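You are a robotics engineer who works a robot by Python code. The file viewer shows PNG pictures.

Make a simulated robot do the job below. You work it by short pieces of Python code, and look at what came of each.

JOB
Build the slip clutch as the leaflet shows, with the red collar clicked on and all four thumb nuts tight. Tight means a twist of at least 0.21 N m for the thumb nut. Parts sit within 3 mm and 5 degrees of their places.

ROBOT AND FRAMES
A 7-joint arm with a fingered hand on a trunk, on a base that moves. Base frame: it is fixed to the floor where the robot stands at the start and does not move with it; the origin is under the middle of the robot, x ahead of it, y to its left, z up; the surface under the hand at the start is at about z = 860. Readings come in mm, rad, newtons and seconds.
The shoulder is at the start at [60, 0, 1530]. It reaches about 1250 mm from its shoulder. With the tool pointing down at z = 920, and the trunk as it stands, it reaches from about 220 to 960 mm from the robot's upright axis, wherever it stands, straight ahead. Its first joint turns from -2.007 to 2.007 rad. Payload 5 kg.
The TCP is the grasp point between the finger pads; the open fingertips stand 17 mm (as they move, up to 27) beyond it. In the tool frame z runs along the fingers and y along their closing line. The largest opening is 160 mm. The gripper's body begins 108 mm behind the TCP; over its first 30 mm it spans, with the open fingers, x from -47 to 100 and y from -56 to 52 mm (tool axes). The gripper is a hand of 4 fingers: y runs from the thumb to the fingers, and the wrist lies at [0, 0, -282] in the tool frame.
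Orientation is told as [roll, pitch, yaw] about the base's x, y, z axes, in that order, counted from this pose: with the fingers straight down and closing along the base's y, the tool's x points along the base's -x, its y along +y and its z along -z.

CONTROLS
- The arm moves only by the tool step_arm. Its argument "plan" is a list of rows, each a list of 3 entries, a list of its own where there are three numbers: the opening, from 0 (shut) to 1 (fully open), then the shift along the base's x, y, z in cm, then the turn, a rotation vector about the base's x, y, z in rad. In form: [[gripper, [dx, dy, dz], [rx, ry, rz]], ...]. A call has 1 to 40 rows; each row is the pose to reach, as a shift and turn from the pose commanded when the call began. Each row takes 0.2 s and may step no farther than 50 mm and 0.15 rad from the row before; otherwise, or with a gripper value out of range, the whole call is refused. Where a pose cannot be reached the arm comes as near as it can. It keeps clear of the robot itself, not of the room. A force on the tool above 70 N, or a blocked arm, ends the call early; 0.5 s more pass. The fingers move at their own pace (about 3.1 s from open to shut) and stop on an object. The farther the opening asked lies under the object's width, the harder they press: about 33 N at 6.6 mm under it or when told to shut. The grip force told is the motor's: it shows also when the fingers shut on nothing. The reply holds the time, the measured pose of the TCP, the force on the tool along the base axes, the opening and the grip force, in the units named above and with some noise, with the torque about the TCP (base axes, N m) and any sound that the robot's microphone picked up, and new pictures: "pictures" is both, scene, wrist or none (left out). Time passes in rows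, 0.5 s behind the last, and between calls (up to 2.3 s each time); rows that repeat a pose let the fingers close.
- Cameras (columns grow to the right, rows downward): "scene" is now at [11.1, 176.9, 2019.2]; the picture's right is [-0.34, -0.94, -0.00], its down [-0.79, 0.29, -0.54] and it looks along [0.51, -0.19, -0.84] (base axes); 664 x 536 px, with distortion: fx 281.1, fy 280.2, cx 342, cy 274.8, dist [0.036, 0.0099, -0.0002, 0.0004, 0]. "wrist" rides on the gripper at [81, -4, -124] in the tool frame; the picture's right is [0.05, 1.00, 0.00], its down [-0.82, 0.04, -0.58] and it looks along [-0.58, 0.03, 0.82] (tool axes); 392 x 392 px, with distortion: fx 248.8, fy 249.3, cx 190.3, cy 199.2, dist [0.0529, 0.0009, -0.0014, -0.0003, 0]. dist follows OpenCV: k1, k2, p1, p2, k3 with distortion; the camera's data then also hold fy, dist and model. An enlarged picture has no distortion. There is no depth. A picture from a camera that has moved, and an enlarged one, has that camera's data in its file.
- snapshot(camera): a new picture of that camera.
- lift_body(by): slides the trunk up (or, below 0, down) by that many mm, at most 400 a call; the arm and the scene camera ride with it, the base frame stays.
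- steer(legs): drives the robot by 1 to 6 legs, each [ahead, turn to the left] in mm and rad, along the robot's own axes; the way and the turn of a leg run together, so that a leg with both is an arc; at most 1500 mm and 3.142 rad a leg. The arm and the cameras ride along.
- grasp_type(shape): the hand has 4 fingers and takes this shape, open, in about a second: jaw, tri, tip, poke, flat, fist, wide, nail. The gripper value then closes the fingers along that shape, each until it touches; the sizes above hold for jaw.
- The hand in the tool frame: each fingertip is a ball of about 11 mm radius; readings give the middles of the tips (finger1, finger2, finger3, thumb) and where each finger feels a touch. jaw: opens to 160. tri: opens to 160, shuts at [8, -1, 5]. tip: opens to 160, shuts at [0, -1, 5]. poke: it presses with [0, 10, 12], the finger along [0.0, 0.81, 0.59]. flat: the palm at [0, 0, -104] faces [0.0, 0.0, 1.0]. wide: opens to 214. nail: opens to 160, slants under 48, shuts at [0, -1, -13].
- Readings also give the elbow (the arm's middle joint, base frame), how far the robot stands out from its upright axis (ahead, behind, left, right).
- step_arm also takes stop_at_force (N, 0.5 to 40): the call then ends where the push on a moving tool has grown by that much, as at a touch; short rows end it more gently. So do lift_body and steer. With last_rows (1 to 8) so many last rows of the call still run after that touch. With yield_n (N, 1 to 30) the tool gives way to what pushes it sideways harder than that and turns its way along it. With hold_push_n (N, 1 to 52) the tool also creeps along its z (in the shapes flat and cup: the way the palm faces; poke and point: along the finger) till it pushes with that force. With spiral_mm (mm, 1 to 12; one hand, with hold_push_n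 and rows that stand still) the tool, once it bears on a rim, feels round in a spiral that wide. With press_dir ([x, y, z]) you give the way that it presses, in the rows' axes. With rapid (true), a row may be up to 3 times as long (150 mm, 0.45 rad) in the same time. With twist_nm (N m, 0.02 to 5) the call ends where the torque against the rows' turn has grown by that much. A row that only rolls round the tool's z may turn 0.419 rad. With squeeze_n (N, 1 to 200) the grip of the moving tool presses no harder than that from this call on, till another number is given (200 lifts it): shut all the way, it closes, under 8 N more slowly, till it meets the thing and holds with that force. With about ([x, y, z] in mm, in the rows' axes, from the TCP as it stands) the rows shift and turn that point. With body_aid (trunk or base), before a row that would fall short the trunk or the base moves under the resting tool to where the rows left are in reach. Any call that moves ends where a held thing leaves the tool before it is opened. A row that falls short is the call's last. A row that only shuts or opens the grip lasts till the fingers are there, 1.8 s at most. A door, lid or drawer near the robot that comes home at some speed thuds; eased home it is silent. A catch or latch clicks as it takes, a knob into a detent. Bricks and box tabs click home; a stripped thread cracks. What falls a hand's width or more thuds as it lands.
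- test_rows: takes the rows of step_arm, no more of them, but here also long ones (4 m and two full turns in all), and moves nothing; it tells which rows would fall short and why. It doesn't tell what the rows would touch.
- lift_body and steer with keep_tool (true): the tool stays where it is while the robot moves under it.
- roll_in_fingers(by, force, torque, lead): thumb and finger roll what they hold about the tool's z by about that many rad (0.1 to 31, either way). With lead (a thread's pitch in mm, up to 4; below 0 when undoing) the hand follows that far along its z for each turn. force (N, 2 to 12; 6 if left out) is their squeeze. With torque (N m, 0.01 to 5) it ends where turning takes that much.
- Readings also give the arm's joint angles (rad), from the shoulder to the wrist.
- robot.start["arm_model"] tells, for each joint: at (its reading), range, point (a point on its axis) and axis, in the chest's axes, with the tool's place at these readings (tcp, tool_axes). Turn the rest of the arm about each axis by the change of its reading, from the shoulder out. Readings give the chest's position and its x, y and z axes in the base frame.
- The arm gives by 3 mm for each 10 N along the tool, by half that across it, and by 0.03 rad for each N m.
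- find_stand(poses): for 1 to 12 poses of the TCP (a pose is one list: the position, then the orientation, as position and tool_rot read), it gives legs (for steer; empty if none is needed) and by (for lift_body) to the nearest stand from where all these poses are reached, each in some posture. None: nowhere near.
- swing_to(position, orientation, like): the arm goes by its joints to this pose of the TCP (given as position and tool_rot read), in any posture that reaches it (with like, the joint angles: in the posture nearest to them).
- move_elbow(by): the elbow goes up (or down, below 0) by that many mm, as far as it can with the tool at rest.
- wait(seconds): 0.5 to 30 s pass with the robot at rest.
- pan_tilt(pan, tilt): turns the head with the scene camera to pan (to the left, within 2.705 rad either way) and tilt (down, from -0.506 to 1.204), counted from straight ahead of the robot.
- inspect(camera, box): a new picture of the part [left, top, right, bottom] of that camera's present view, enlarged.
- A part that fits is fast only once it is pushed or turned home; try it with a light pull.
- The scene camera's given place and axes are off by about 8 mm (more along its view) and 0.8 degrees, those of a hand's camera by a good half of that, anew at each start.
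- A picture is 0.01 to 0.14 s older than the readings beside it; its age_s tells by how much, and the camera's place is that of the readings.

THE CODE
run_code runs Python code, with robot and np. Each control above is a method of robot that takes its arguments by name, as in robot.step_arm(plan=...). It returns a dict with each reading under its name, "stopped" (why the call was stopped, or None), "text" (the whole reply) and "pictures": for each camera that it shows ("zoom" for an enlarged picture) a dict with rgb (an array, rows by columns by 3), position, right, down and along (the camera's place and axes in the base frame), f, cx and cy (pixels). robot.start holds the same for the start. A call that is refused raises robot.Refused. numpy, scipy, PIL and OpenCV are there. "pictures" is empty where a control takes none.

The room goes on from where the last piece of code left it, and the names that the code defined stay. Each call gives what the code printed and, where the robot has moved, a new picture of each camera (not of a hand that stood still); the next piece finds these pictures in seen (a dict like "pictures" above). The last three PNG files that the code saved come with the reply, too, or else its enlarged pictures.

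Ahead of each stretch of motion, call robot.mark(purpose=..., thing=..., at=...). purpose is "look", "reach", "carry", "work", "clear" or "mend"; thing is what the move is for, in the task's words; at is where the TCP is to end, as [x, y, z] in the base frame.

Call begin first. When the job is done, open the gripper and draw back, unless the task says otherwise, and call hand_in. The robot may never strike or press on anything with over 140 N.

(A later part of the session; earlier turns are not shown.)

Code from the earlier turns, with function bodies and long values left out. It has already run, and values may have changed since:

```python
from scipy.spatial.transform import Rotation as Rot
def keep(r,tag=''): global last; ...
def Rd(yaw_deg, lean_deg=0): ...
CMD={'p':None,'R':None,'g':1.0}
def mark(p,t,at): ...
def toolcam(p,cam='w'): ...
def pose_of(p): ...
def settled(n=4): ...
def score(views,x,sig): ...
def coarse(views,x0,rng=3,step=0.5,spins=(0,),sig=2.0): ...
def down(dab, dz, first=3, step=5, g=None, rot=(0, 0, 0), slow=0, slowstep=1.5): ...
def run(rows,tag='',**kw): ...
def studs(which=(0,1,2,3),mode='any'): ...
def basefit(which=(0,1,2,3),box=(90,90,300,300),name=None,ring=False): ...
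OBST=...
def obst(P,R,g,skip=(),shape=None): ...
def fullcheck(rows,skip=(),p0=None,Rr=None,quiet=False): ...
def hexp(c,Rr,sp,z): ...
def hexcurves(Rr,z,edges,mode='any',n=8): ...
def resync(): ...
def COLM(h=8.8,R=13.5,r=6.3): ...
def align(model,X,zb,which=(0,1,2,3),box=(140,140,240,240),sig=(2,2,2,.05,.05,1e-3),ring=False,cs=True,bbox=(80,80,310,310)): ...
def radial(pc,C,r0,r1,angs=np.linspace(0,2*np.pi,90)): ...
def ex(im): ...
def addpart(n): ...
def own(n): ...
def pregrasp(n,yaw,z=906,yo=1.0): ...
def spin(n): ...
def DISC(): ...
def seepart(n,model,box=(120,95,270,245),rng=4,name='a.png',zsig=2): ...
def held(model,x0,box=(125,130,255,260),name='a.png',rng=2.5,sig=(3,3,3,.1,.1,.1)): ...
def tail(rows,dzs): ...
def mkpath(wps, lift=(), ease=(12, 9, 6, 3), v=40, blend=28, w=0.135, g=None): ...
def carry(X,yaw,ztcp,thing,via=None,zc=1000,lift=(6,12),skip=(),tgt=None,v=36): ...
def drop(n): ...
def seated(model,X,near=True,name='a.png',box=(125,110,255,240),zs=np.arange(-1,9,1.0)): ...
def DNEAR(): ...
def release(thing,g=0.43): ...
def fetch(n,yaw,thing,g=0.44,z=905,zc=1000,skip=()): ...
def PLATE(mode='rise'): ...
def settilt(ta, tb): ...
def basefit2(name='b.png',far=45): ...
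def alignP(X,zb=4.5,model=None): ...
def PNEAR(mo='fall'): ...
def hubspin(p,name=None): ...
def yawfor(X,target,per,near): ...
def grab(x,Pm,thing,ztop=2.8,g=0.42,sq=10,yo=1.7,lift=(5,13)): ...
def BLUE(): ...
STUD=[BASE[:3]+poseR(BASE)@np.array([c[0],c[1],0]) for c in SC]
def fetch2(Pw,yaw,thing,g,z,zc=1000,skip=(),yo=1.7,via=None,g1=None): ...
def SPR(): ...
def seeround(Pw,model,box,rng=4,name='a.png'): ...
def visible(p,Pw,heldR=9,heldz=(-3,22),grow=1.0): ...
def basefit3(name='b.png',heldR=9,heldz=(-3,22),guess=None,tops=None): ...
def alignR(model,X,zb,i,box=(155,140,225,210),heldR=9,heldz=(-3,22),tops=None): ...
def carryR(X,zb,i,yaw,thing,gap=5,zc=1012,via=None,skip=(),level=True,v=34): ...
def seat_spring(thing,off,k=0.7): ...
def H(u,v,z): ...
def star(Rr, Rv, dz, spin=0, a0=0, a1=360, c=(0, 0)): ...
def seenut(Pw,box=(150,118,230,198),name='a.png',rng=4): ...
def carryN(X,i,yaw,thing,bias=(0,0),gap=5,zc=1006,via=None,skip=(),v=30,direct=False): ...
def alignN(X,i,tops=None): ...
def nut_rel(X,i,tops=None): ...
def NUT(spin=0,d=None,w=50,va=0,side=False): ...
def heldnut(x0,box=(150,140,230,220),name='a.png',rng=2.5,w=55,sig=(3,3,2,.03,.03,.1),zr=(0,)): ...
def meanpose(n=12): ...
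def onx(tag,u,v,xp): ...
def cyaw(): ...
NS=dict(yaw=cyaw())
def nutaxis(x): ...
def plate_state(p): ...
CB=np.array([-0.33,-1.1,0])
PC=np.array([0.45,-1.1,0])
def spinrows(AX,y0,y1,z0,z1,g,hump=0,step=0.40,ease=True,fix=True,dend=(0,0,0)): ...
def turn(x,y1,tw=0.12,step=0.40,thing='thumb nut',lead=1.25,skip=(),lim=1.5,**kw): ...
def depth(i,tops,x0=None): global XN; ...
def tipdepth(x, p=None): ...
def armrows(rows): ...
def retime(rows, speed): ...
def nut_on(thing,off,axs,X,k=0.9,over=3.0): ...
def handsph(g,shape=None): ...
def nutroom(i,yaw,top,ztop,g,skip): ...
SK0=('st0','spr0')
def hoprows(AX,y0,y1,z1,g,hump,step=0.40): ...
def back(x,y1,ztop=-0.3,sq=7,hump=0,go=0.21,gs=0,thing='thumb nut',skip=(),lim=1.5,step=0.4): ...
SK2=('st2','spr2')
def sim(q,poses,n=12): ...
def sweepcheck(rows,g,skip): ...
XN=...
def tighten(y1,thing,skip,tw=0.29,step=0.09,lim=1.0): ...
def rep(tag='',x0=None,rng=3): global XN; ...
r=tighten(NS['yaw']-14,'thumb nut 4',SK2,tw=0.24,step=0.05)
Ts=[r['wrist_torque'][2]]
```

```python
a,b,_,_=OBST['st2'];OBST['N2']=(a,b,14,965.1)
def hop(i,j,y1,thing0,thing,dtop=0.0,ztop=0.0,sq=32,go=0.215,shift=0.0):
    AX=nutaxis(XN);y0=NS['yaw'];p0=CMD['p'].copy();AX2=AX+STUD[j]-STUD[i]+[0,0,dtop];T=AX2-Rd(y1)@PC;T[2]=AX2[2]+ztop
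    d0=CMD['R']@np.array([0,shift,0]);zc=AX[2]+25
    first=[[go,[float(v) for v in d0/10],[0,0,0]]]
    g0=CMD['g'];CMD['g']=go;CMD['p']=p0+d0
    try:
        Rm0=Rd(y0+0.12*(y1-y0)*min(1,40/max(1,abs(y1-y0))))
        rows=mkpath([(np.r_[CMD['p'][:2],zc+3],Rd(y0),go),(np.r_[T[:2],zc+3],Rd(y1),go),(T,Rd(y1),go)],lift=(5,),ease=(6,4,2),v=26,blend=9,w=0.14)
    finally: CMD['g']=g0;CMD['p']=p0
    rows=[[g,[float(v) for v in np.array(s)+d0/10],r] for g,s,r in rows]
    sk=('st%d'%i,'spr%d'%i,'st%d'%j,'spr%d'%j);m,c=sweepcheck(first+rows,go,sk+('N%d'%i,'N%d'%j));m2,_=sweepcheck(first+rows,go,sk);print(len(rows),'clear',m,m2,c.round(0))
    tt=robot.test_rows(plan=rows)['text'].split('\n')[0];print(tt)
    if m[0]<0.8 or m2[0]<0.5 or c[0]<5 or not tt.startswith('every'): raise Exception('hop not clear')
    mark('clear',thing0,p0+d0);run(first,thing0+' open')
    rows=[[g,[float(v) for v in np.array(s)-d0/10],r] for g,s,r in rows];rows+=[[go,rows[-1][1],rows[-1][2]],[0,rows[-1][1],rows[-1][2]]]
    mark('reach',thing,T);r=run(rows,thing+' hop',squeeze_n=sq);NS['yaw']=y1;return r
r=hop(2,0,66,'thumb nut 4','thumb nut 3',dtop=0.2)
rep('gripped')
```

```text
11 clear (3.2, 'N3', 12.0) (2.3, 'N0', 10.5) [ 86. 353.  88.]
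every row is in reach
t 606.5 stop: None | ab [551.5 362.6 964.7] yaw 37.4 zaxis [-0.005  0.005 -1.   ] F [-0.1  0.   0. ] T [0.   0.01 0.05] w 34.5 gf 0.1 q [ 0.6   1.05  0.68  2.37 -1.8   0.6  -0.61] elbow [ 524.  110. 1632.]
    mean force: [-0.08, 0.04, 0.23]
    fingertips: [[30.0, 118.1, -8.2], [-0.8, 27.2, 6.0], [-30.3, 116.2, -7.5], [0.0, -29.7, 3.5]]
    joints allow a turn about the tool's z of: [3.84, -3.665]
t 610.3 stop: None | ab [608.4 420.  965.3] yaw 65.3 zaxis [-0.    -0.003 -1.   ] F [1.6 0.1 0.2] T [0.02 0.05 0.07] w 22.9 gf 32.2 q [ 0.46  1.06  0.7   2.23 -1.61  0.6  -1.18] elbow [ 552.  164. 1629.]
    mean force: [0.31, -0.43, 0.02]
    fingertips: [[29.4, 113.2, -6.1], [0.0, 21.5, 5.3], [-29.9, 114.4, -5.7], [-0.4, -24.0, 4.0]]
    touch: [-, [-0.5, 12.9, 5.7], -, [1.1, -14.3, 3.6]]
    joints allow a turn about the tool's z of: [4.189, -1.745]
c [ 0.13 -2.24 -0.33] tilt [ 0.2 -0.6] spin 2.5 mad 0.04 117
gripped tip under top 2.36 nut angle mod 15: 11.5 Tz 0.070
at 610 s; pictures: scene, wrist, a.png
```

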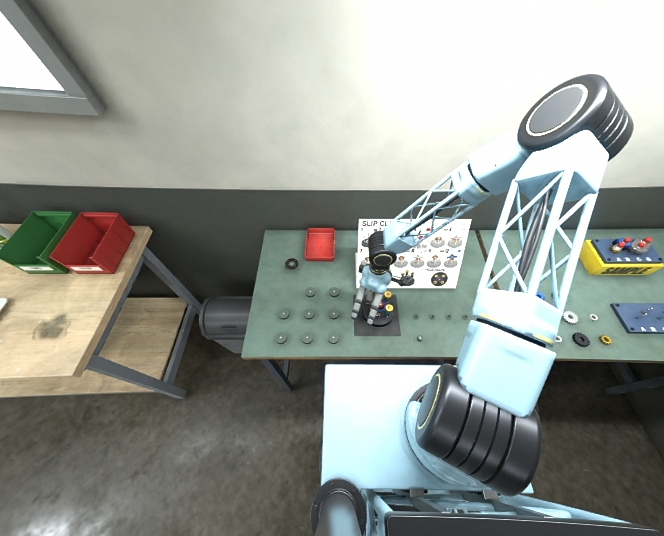

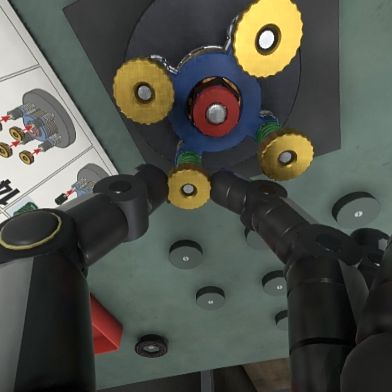

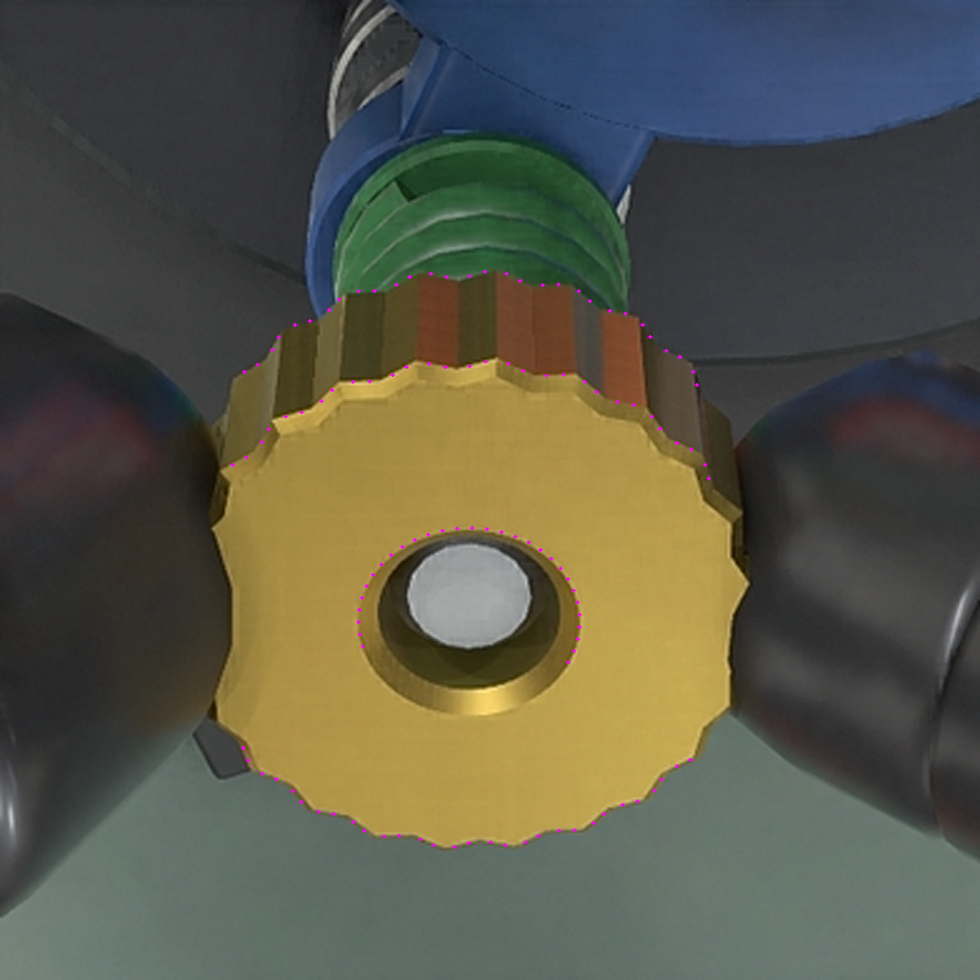

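```python
def finish(thing,skip,ymin,target=0.28):
    for k in range(3):
        if NS['yaw']-5<ymin: print('out of room');return None
        r=tighten(NS['yaw']-5,thing,skip,tw=0.3,step=0.045);Ts=[r['wrist_torque'][2]]
        if r['stopped']: print('stopped');return None
        Ts.append(keep(robot.wait(seconds=0.5),'read')['wrist_torque'][2]);print('torque',Ts);rep('turned',XN[:3],1.5)
        if np.mean(Ts)>=target: return np.mean(Ts)
r=tighten(-50,'thumb nut 3',SK0,tw=0.21)
rep('turned',XN[:3],2)
if r['stopped']: T3=finish('thumb nut 3',SK0,-56);print(T3,NS['yaw'])
```

```text
turn clear (-3.7, 'N0', 22.0) [ 19. 297.  88.]
Traceback (most recent call last):
  File "code185", line 9, in <module>
    r=tighten(-50,'thumb nut 3',SK0,tw=0.21)
  File "code181", line 8, in tighten
    if m[0]<lim or c[0]<3: raise Exception('sweep not clear')
                           ^^^^^^^^^^^^^^^^^^^^^^^^^^^^^^^^^^
Exception: sweep not clear
at 610 s; pictures: none, as the robot has not moved
```

```python
SK={i:('st%d'%i,'spr%d'%i,'N%d'%i) for i in range(4)}
r=tighten(-50,'thumb nut 3',SK[0],tw=0.21)
rep('turned',XN[:3],2)
if r['stopped']: T3=finish('thumb nut 3',SK[0],-56);print(T3,NS['yaw'])
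```

```text
turn clear (3.2, 'N1', 13.5) [ 19. 297.  88.]
t 613.3 stop: stopped in row 9: the torque grew by the amount asked; the commanded pose is now the measured one | ab [609.6 420.  963.7] yaw 26.9 zaxis [-0.002  0.006 -1.   ] F [0.  0.1 0.8] T [0.04 0.   0.13] w 21.9 gf 31.9 q [ 0.48  1.07  0.72  2.23 -1.61  0.61 -0.52] elbow [ 551.  157. 1623.]
    fingertips: [[30.1, 95.1, 4.3], [0.0, 21.5, 5.3], [-30.3, 97.8, 3.2], [-0.4, -24.0, 4.0]]
    touch: [-, [0.1, 12.8, 5.2], -, [-0.1, -14.1, 3.8]]
    joints allow a turn about the tool's z of: [3.491, -2.443]
    stopped in row 9: the torque grew by the amount asked; the commanded pose is now the measured one
hand turned 39 deg
c [ 0.3  -1.83 -0.28] tilt [ 0.6 -0.5] spin 14.0 mad 0.039 114
turned tip under top 2.28 nut angle mod 15: 2.1 Tz 0.130
turn clear (6.8, 'N1', 2.0) [ 99. 359.  88.]
t 614.6 stop: None | ab [609.6 420.  963.4] yaw 22.6 zaxis [-0.004  0.005 -1.   ] F [ 0.2 -0.2  2.4] T [0.04 0.04 0.32] w 21.9 gf 31.4 q [ 0.48  1.07  0.72  2.22 -1.6   0.61 -0.45] elbow [ 553.  155. 1625.]
    fingertips: [[30.1, 95.1, 4.3], [0.0, 21.5, 5.3], [-30.3, 97.8, 3.2], [-0.4, -24.0, 4.0]]
    touch: [-, [-0.8, 12.6, 6.5], -, [0.6, -14.1, 4.4]]
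    joints allow a turn about the tool's z of: [3.491, -2.443]
hand turned 5 deg
torque [0.32, 0.31]
c [ 0.33 -1.83 -0.41] tilt [ 0.8 -0.5] spin 11.5 mad 0.045 119
turned tip under top 2.29 nut angle mod 15: 4.6 Tz 0.310
0.315 21.92936014989382
at 615 s; pictures: scene, wrist, a.png
```

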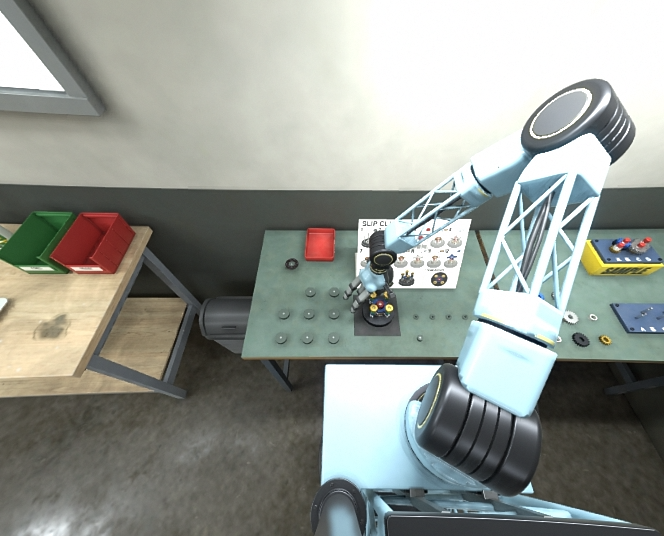

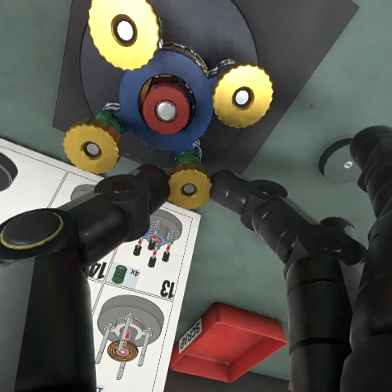

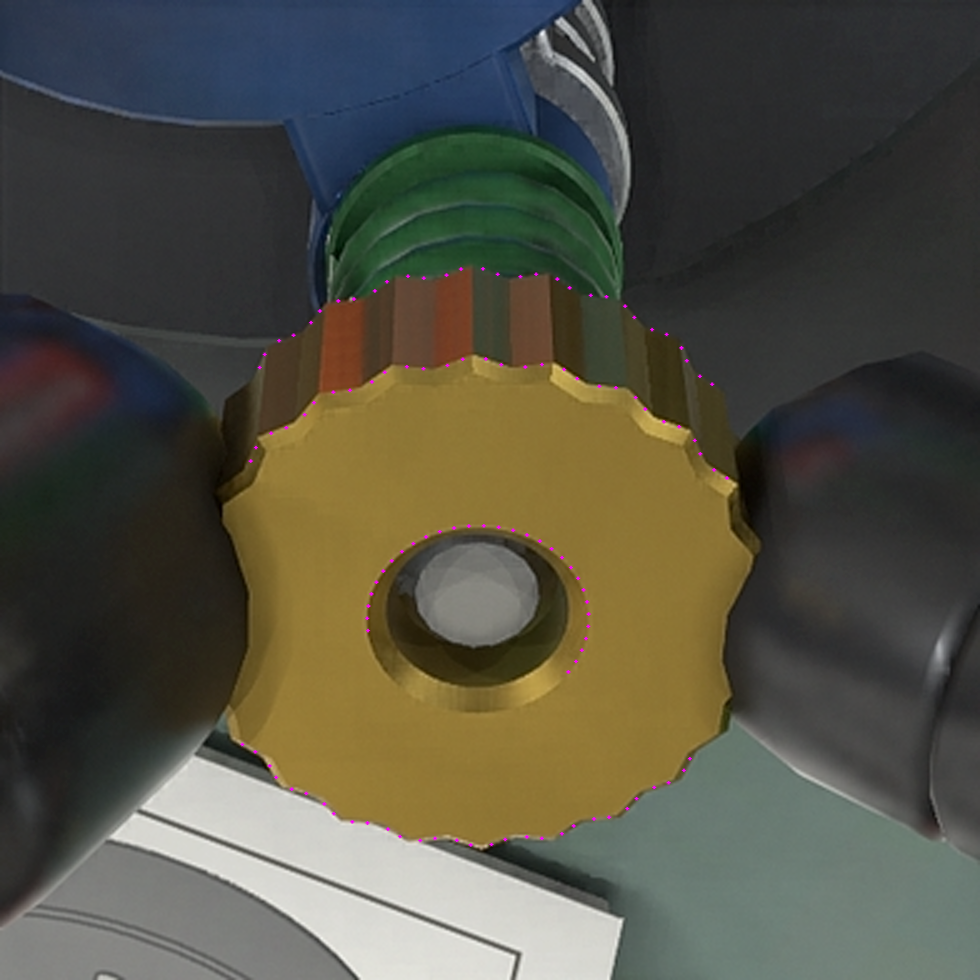

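```python
r=hop(0,3,64,'thumb nut 3','thumb nut 2',dtop=0.0,go=0.205)
rep('gripped')
```

```text
12 clear (3.3, 'N1', 0.0) (1.5, 'N3', 11.5) [ 99. 360.  88.]
every row is in reach
t 616.6 stop: None | ab [610.1 419.5 962.8] yaw 22.0 zaxis [-0.001  0.004 -1.   ] F [0.6 0.9 0.2] T [ 0.05 -0.02  0.01] w 32.2 gf 0.0 q [ 0.48  1.07  0.72  2.22 -1.61  0.61 -0.44] elbow [ 553.  154. 1623.]
    mean force: [-0.02, -0.21, 1.28]
    fingertips: [[30.1, 117.4, -9.0], [-0.1, 26.9, 5.7], [-30.0, 116.1, -8.7], [-0.2, -28.1, 3.8]]
    joints allow a turn about the tool's z of: [3.491, -2.443]
t 621.1 stop: None | ab [551.3 419.1 962.6] yaw 63.9 zaxis [ 0.002  0.    -1.   ] F [-0.9  0.6  0.3] T [0.07 0.13 0.05] w 22.4 gf 32.6 q [ 0.47  1.05  0.69  2.36 -1.8   0.6  -0.94] elbow [ 553.  164. 1631.]
    mean force: [-0.4, 0.33, 0.26]
    fingertips: [[29.6, 101.8, 1.8], [0.0, 20.3, 5.5], [-30.4, 105.8, 0.3], [0.4, -23.5, 2.4]]
    touch: [-, [-0.4, 13.2, 5.8], -, [0.8, -14.9, 3.5]]
    joints allow a turn about the tool's z of: [4.189, -3.316]
c [-0.54 -1.48 -1.24] tilt [-0.  -0.5] spin 11.4 mad 0.031 118
gripped tip under top 2.16 nut angle mod 15: 7.4 Tz 0.050
at 621 s; pictures: scene, wrist, a.png
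```

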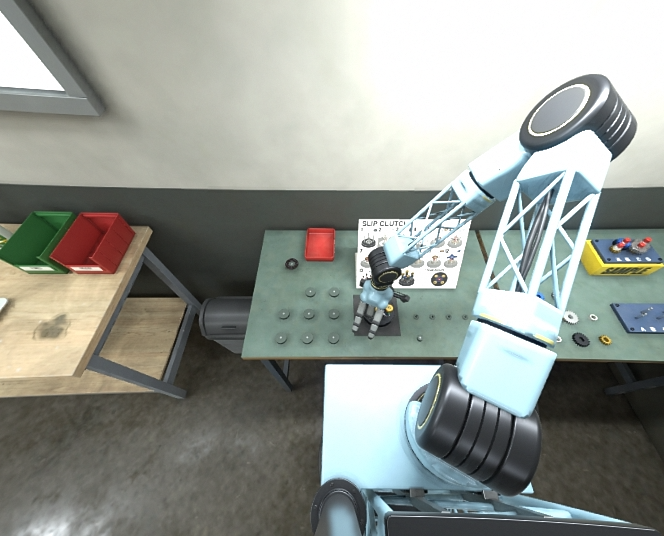

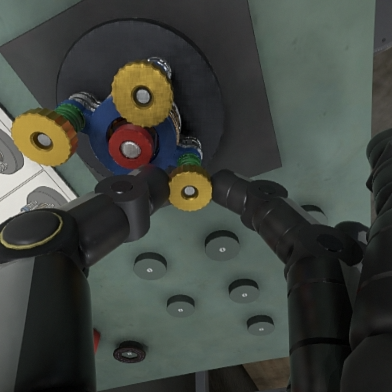

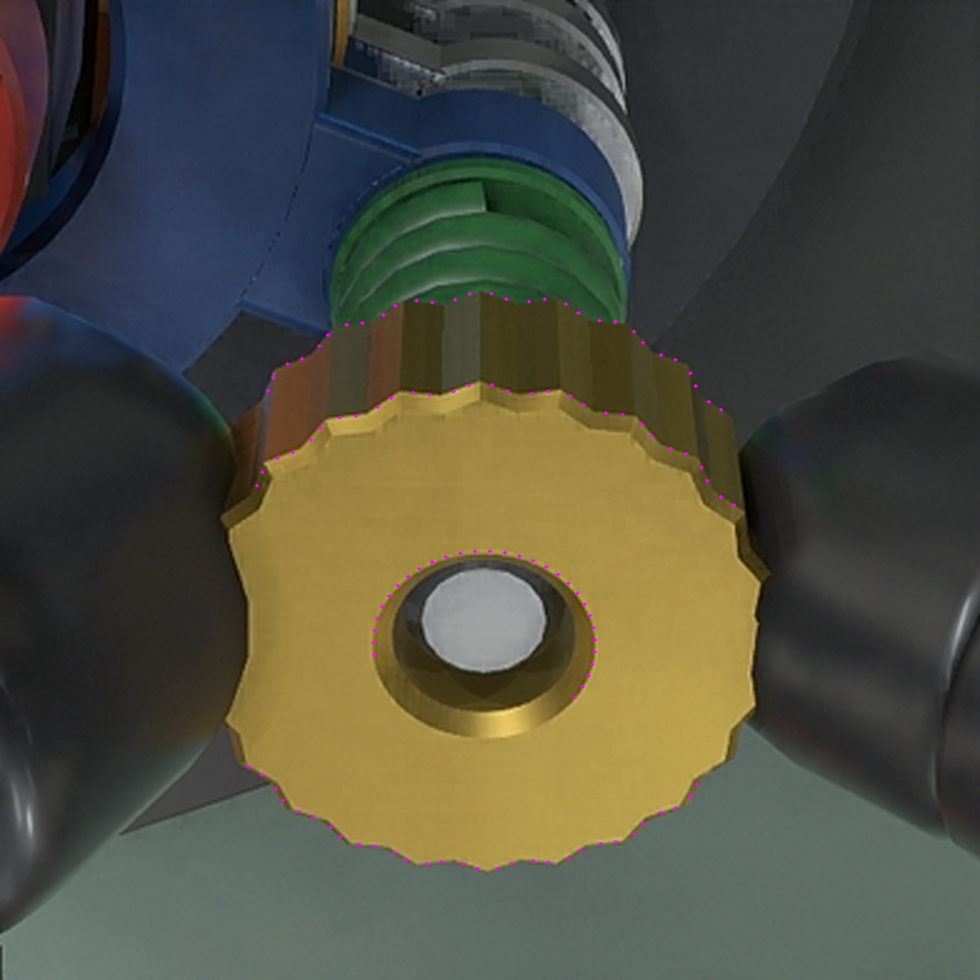

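```python
r=tighten(20,'thumb nut 2',SK[3],tw=0.21)
rep('turned',XN[:3],2)
print(NS['yaw'], r['stopped'], r['wrist_torque'])
```

```text
turn clear (5.7, 'N2', 9.0) [140. 412.  88.]
t 622.1 stop: stopped in row 3: the torque grew by the amount asked; the commanded pose is now the measured one | ab [551.5 418.  963.5] yaw 57.1 zaxis [-0.007 -0.001 -1.   ] F [-1.9 -3.3  0.4] T [-0.02  0.01  0.  ] w 22.3 gf 31.5 q [ 0.48  1.07  0.7   2.35 -1.79  0.62 -0.84] elbow [ 551.  160. 1625.]
    fingertips: [[30.2, 95.8, 4.4], [0.0, 20.3, 5.5], [-30.4, 100.9, 2.0], [-0.3, -23.9, 3.0]]
    touch: [-, [-0.9, 13.6, 5.4], -, [-1.1, -13.5, 3.6]]
    joints allow a turn about the tool's z of: [4.014, -3.316]
    stopped in row 3: the torque grew by the amount asked; the commanded pose is now the measured one
hand turned 7 deg
c [-1.93 -1.39 -1.58] tilt [ 0.4 -0.7] spin 5.5 mad 0.04 120
turned tip under top 2.16 nut angle mod 15: 8.4 Tz 0.000
57.06516399457408 stopped in row 3: the torque grew by the amount asked; the commanded pose is now the measured one [-0.01, 0.02, 0.0]
at 622 s; pictures: scene, wrist, a.png
```

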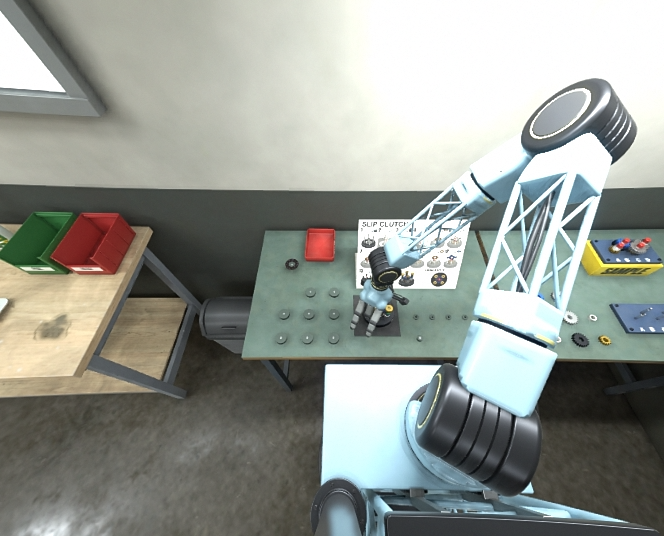

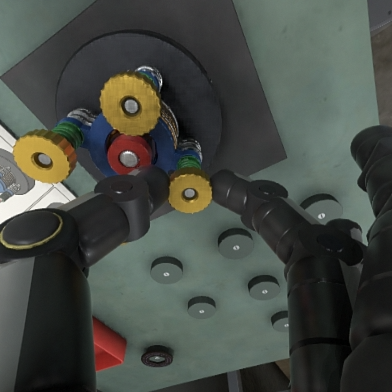

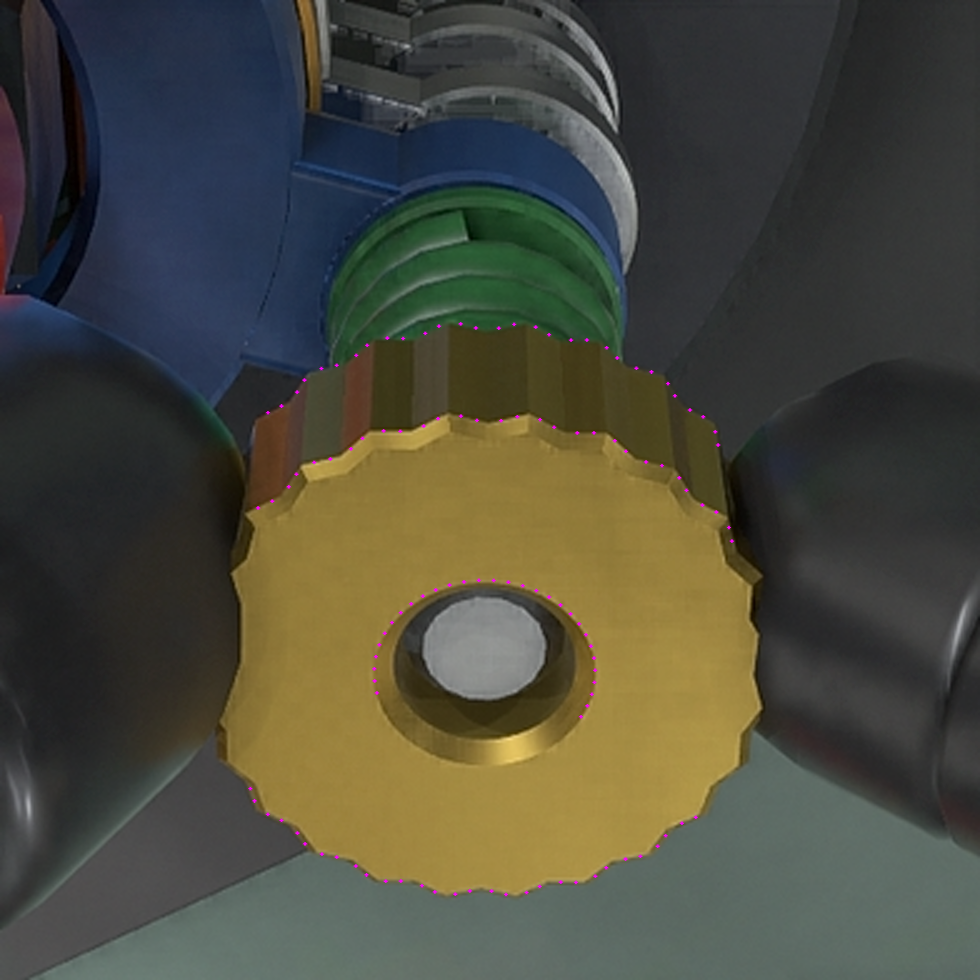

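```python
T3=finish('thumb nut 2',SK[3],20)
print(T3,NS['yaw'])
```

```text
turn clear (5.2, 'hubin', 2.0) [141. 413.  86.]
t 622.8 stop: None | ab [550.9 417.2 963.1] yaw 52.4 zaxis [-0.003 -0.002 -1.   ] F [-4.9 -5.1  0.3] T [-0.01  0.05  0.13] w 22.3 gf 31.7 q [ 0.49  1.08  0.7   2.35 -1.8   0.63 -0.76] elbow [ 556.  154. 1624.]
    fingertips: [[30.2, 95.8, 4.4], [0.0, 20.3, 5.5], [-30.4, 100.9, 2.0], [0.4, -22.6, 2.7]]
    touch: [-, [-1.6, 13.1, 6.1], -, [-1.8, -14.9, 3.0]]
    joints allow a turn about the tool's z of: [4.014, -3.491]
hand turned 5 deg
torque [0.13, 0.11]
c [-2.85 -1.42 -1.53] tilt [ 0.2 -0.7] spin 0.7 mad 0.035 112
turned tip under top 2.19 nut angle mod 15: 8.7 Tz 0.110
turn clear (5.1, 'hubin', 2.0) [143. 413.  86.]
t 623.9 stop: None | ab [549.1 416.6 963. ] yaw 47.6 zaxis [-0.009 -0.003 -1.   ] F [-4.8 -5.2  0.1] T [0.04 0.05 0.19] w 22.1 gf 32.1 q [ 0.5   1.08  0.72  2.35 -1.78  0.64 -0.69] elbow [ 552.  147. 1620.]
    fingertips: [[30.2, 95.8, 4.4], [0.0, 20.3, 5.5], [-30.4, 100.9, 2.0], [0.4, -22.6, 2.7]]
    touch: [-, [-2.0, 13.2, 6.1], -, [-2.7, -13.0, 3.2]]
    joints allow a turn about the tool's z of: [3.84, -3.491]
hand turned 5 deg
torque [0.19, 0.16]
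c [-3.9  -1.71 -1.6 ] tilt [ 0.4 -1. ] spin 10.9 mad 0.033 116
turned tip under top 2.2 nut angle mod 15: 8.8 Tz 0.160
turn clear (5.2, 'hubin', 0.0) [145. 414.  86.]
t 625.0 stop: None | ab [548.8 416.7 962.9] yaw 42.9 zaxis [-0.007  0.    -1.   ] F [-6.3 -7.7  0.1] T [-0.02  0.07  0.26] w 22.0 gf 32.1 q [ 0.51  1.09  0.73  2.35 -1.78  0.65 -0.61] elbow [ 550.  142. 1618.]
    fingertips: [[30.2, 95.8, 4.4], [0.0, 20.3, 5.5], [-30.4, 100.9, 2.0], [0.4, -22.6, 2.7]]
    touch: [-, [-1.9, 12.6, 5.6], -, [-0.8, -14.0, 3.1]]
    joints allow a turn about the tool's z of: [3.84, -3.665]
hand turned 5 deg
torque [0.26, 0.31]
c [-4.26 -1.67 -1.37] tilt [ 0.2 -0.8] spin 6.2 mad 0.036 120
turned tip under top 2.19 nut angle mod 15: 9.2 Tz 0.310
0.28500000000000003 42.06516399457408
at 625 s; pictures: scene, wrist, a.png
```

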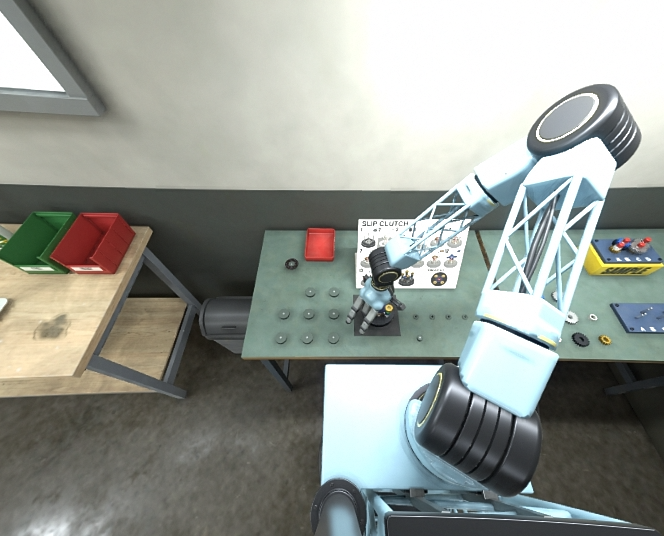

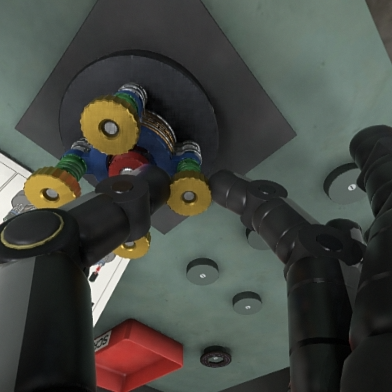

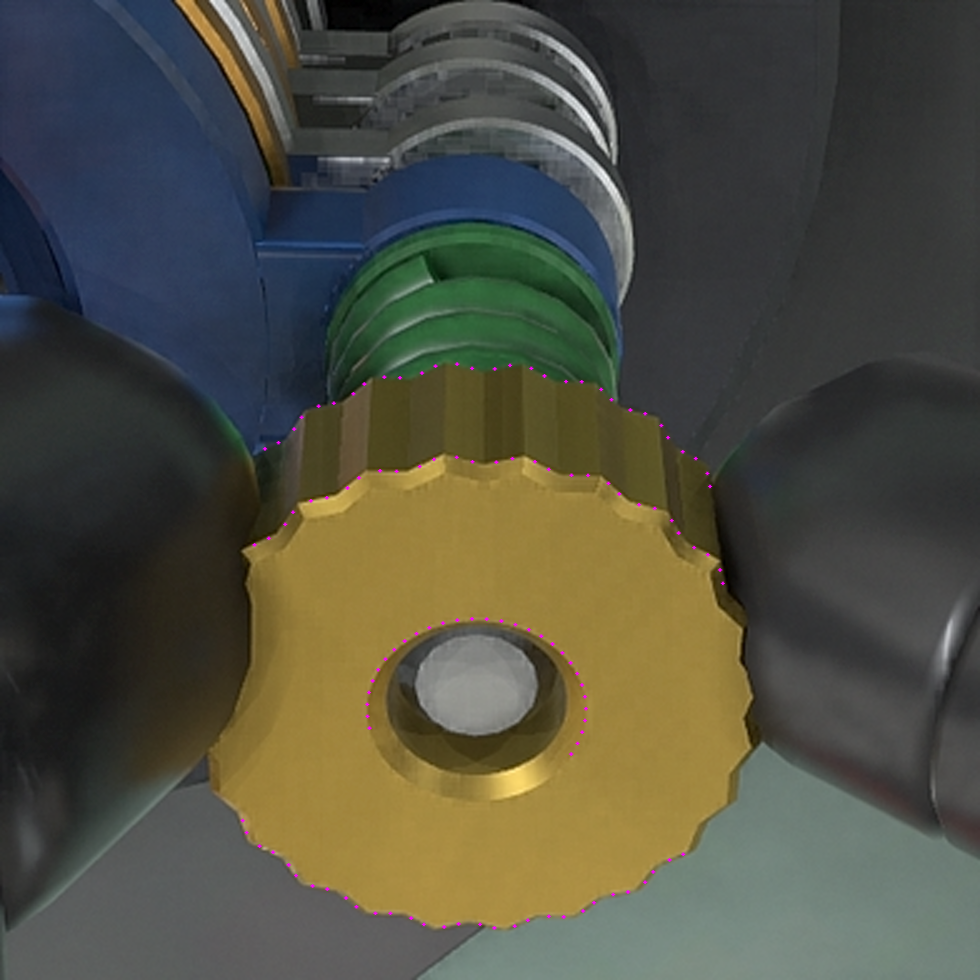

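```python
AX=nutaxis(XN);P=np.array(last['position']);rr=(CMD['R']@np.r_[XN[:2],0])/1000
print(AX,P,CMD['p'],rr)
F=np.array(last.get('mean_force',last['wrist_force']));print(F,np.cross(rr,F), last['wrist_torque'])
print(last['text'])
print(PC)
```

```text
[694.764  39.63  964.194] [688.1  39.  963.1] [690.783  39.646 962.846] [ 0.004 -0.001 -0.   ]
[-9.8 -1.6  0. ] [-0.     0.    -0.017] [0.06, 0.07, 0.31]
time_s: 625.5
position: [688.1, 39.0, 963.1]
tool_rot: [0.002, 0.004, 0.149]
wrist_force: [-9.8, -1.6, 0.0]
mean force: [-9.23, -2.71, -0.01]
wrist_torque: [0.06, 0.07, 0.31]
grip_width: 22.0
gripper_force: 32.4
shape: tip
fingertips: [[30.2, 95.8, 4.4], [0.0, 20.3, 5.5], [-30.4, 100.9, 2.0], [0.4, -22.6, 2.7]]
touch: [-, [-2.4, 13.5, 6.2], -, [-1.2, -13.7, 1.8]]
joint angles: [0.511, 1.087, 0.731, 2.358, -1.794, 0.653, -0.595]
elbow: [538.4, -186.9, 1618.7]
trunk travel left (down, up): [-770.0, 220.0]
robot x, y, heading: [267.1, 245.7, -0.61]
stands out: [560.0, 310.0, 350.0, 350.0]
chest position: [263.3, 244.5, 1413.5]
chest axes: [[0.8197, -0.5728, 0.0002], [0.5728, 0.8197, 0.0005], [-0.0004, -0.0003, 1.0]]
head pan, tilt: [0.0, 0.997]
[ 0.45 -1.1   0.  ]
at 625 s; pictures: none, as the robot has not moved
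```

```python
AXo=np.array([691.4,39.5,962.6])+Rd(64)@(np.array([-0.538,-1.485,-1.243])-CB)
print(AXo,STUD[3],STUD[1],STUD[1]-STUD[3], NS['AX'])
XN[:3]=CMD['R'].T@(AXo-CMD['p'])+CB
print(XN,nutaxis(XN))
r=hop(3,1,200,'thumb nut 2','thumb nut 1',dtop=0.4,go=0.205)
rep('gripped')
```

```text
[691.773  39.271 963.843] [691.929  38.666 962.9  ] [706.204 -40.05  962.9  ] [ 14.275 -78.716   0.   ] [707.571 -39.722 964.326]
[-1.252 -1.606 -1.004  0.004 -0.013  0.109] [691.773  39.271 963.843]
27 clear (2.8, 'N0', 28.0) (1.5, 'N1', 26.25) [ 55. 324.  86.]
every row is in reach
t 627.8 stop: None | ab [548.7 416.1 961.5] yaw 43.0 zaxis [-0.006 -0.001 -1.   ] F [ 0.  -0.9 -0.2] T [-0.01 -0.01  0.  ] w 33.1 gf 0.1 q [ 0.51  1.09  0.73  2.36 -1.79  0.65 -0.6 ] elbow [ 549.  146. 1619.]
    mean force: [-0.38, -0.28, 0.55]
    fingertips: [[30.0, 116.4, -8.3], [-0.3, 27.2, 6.0], [-29.9, 118.0, -9.4], [0.3, -28.6, 3.4]]
    joints allow a turn about the tool's z of: [3.84, -3.665]
t 637.0 stop: None | ab [608.3 361.6 963.4] yaw -159.8 zaxis [-0.008 -0.001 -1.   ] F [ 0.3 -0.1  0.4] T [-0.07 -0.02  0.03] w 24.9 gf 31.9 q [-0.07  0.86 -0.03  2.24 -2.75 -0.05 -2.27] elbow [ 552.  369. 1704.]
    mean force: [-0.06, -0.05, -0.1]
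    fingertips: [[29.8, 112.1, -5.1], [-0.2, 19.8, 4.1], [-30.6, 111.5, -4.0], [0.2, -23.2, 2.7]]
    touch: [-, [-0.5, 12.5, 5.4], -, [1.1, -13.9, 2.8]]
    joints allow a turn about the tool's z of: [6.283, -0.698]
c [-0.06 -1.27 -0.91] tilt [ 0.1 -0.2] spin 10.7 mad 0.031 105
gripped tip under top -1.33 nut angle mod 15: 5.7 Tz 0.030
at 637 s; pictures: scene, wrist, a.png
```

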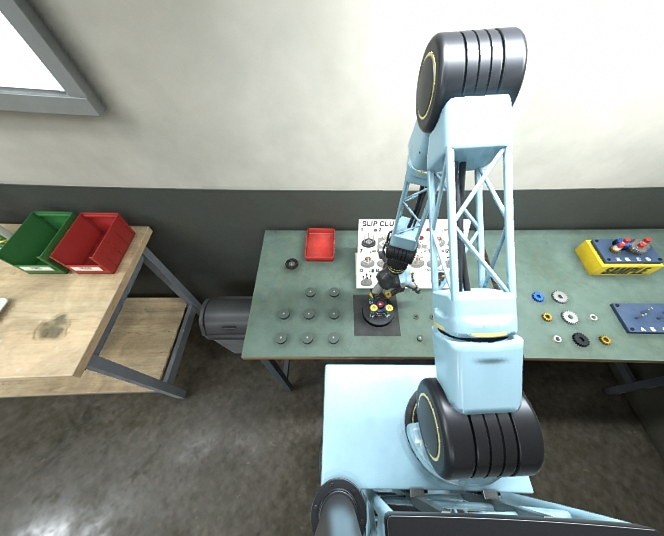

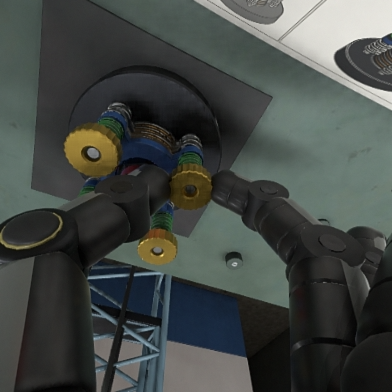

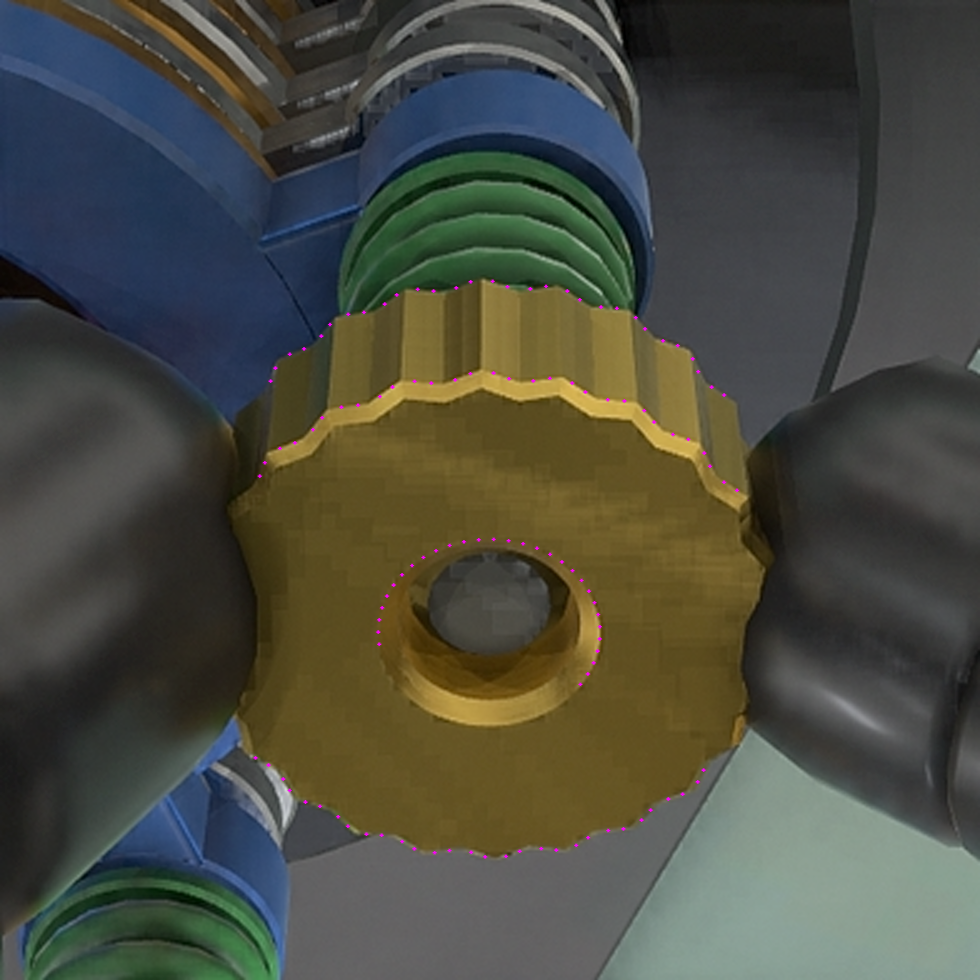

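```python
r=tighten(115,'thumb nut 1',SK[1],tw=0.24)
rep('turned',XN[:3],2)
print(NS['yaw'], r['stopped'], r['wrist_torque'])
```

```text
turn clear (2.1, 'N0', 4.25) [ 55. 318.  87.]
t 640.7 stop: None | ab [608.1 361.6 963.2] yaw 115.3 zaxis [-0.003  0.008 -1.   ] F [ 0.4  2.7 -0.5] T [0.01 0.08 0.11] w 24.9 gf 31.6 q [-0.17  0.87 -0.14  2.24 -1.86 -0.12 -1.66] elbow [ 546.  404. 1701.]
    fingertips: [[30.4, 93.9, 6.0], [-0.5, 20.8, 4.9], [-29.9, 94.6, 5.3], [0.2, -23.2, 2.7]]
    touch: [-, [-0.7, 13.3, 5.2], -, [1.5, -14.3, 2.3]]
    joints allow a turn about the tool's z of: [4.712, -2.269]
hand turned 85 deg
c [-0.23 -1.13 -0.73] tilt [ 0.1 -0.2] spin 9.9 mad 0.032 115
turned tip under top 2.27 nut angle mod 15: 14.9 Tz 0.110
115.0 None [0.05, 0.06, 0.11]
at 641 s; pictures: scene, wrist, a.png
```

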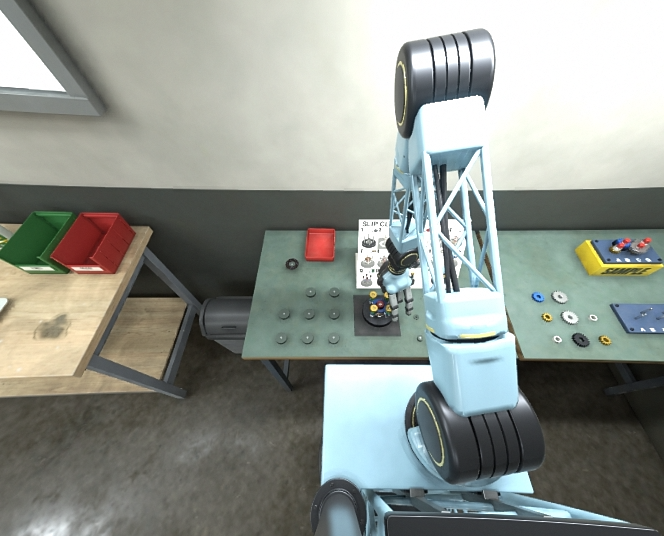

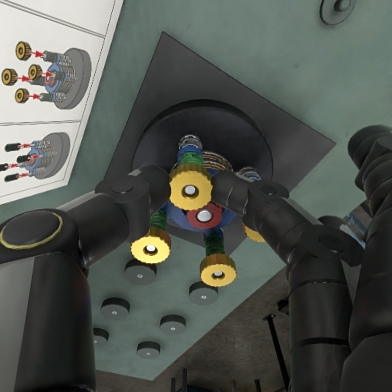

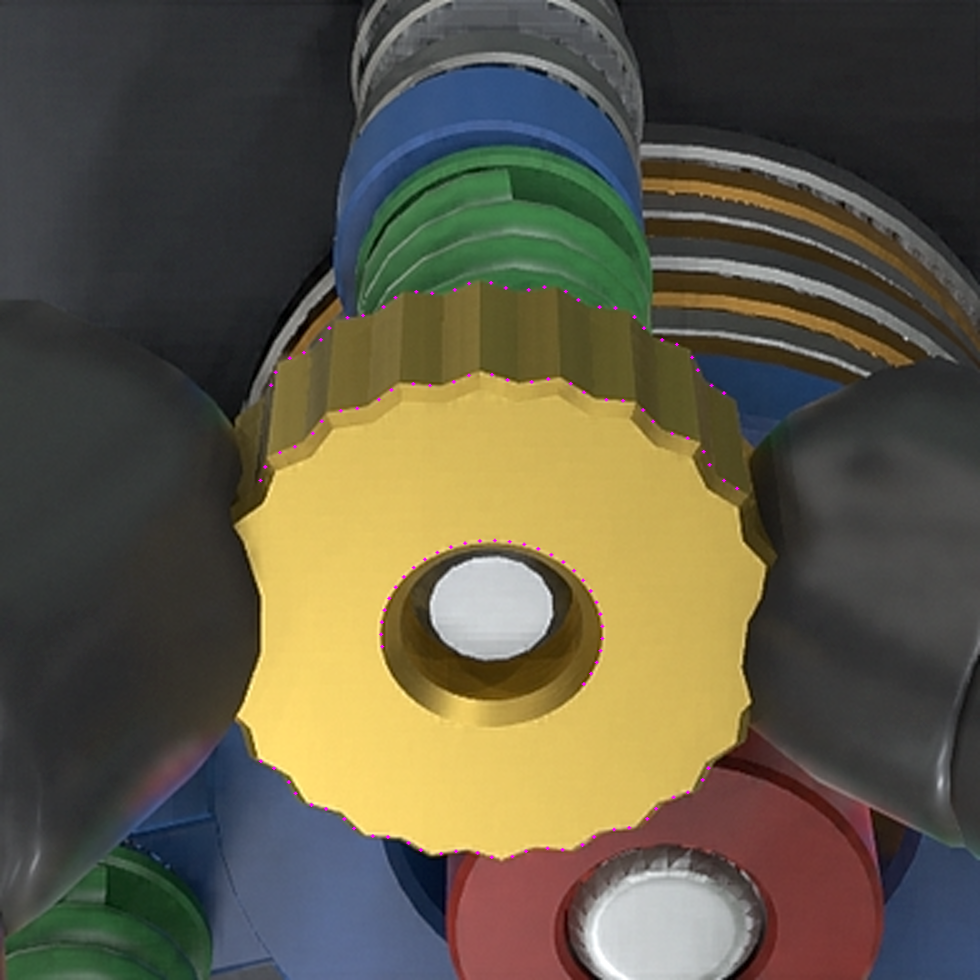

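```python
r=back(XN,168,ztop=0,sq=32,hump=0,go=0.205,thing='thumb nut 1',skip=SK[1],lim=0.8,step=0.3)
rep('gripped',XN[:3],2)
b=last['wrist_torque'][2]
r=tighten(115,'thumb nut 1',SK[1],tw=0.26-max(0,min(b,0.05)))
rep('turned',XN[:3],2)
print(NS['yaw'], r['stopped'], r['wrist_torque'])
```

```text
back clear (-0.5, 'N0', 5.0) [ 86. 319.  87.]
Traceback (most recent call last):
  File "code194", line 1, in <module>
    r=back(XN,168,ztop=0,sq=32,hump=0,go=0.205,thing='thumb nut 1',skip=SK[1],lim=0.8,step=0.3)
  File "code168", line 11, in back
    if m[0]<lim or c[0]<3: raise Exception('sweep not clear')
                           ^^^^^^^^^^^^^^^^^^^^^^^^^^^^^^^^^^
Exception: sweep not clear
at 641 s; pictures: none, as the robot has not moved
```

```python
AX=nutaxis(XN)
for y in (165,162,160,158,155):
    sp=hoprows(AX,NS['yaw'],y,AX[2],0.205,0,0.3);print(y,sweepcheck(sp,0.205,SK[1]))
```

```text
165 ((0.3, 'N0', 5.0), array([ 86.035, 320.258,  87.348]))
162 ((1.1, 'N0', 4.0), array([ 86.035, 321.252,  87.348]))
160 ((1.8, 'N0', 4.0), array([ 86.035, 322.034,  87.348]))
158 ((2.5, 'N0', 4.0), array([ 86.035, 322.91 ,  87.348]))
155 ((3.7, 'N0', 4.0), array([ 86.035, 324.398,  87.348]))
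at 641 s; pictures: none, as the robot has not moved
```

```python
r=back(XN,160,ztop=0,sq=32,hump=0,go=0.205,thing='thumb nut 1',skip=SK[1],lim=0.8,step=0.3)
rep('gripped',XN[:3],2)
b=last['wrist_torque'][2]
r=tighten(115,'thumb nut 1',SK[1],tw=0.26-max(0,min(b,0.05)))
rep('turned',XN[:3],2)
print(NS['yaw'], r['stopped'], r['wrist_torque'])
```

```text
back clear (1.8, 'N0', 4.0) [ 86. 322.  87.]
t 644.0 stop: None | ab [608.1 361.8 964.9] yaw 160.1 zaxis [-0.006  0.002 -1.   ] F [1.6 1.9 0.3] T [-0.03 -0.01 -0.07] w 22.8 gf 31.3 q [-0.11  0.87 -0.07  2.24 -2.2  -0.07 -2.12] elbow [ 547.  380. 1703.]
    fingertips: [[30.0, 110.4, -4.1], [-0.6, 19.3, 6.6], [-30.1, 112.1, -5.4], [0.2, -24.7, 3.7]]
    touch: [-, [0.8, 12.1, 6.2], -, [-1.1, -15.2, 3.6]]
    joints allow a turn about the tool's z of: [5.585, -1.396]
c [-0.3  -2.46  0.12] tilt [ 0.  -0.3] spin 7.4 mad 0.033 107
gripped tip under top 2.32 nut angle mod 15: 12.4 Tz -0.070
turn clear (6.1, 'N0', 0.0) [ 91. 322.  88.]
t 646.9 stop: None | ab [607.5 361.7 964.2] yaw 115.9 zaxis [-0.003  0.002 -1.   ] F [-0.2 -2.6  1. ] T [-0.06  0.08  0.23] w 22.9 gf 32.6 q [-0.16  0.87 -0.13  2.24 -1.92 -0.11 -1.61] elbow [ 547.  403. 1702.]
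    fingertips: [[30.0, 94.8, 4.2], [0.5, 19.3, 6.0], [-30.1, 94.3, 4.6], [0.0, -23.9, 3.5]]
    touch: [-, [0.0, 13.2, 5.1], -, [0.3, -14.5, 2.6]]
    joints allow a turn about the tool's z of: [4.712, -2.269]
hand turned 45 deg
c [ 0.26 -1.94  0.13] tilt [ 0.1 -0.4] spin -0.3 mad 0.041 111
turned tip under top 2.18 nut angle mod 15: 4.7 Tz 0.230
115.0 None [0.0, 0.1, 0.23]
at 647 s; pictures: scene, wrist, a.png
```

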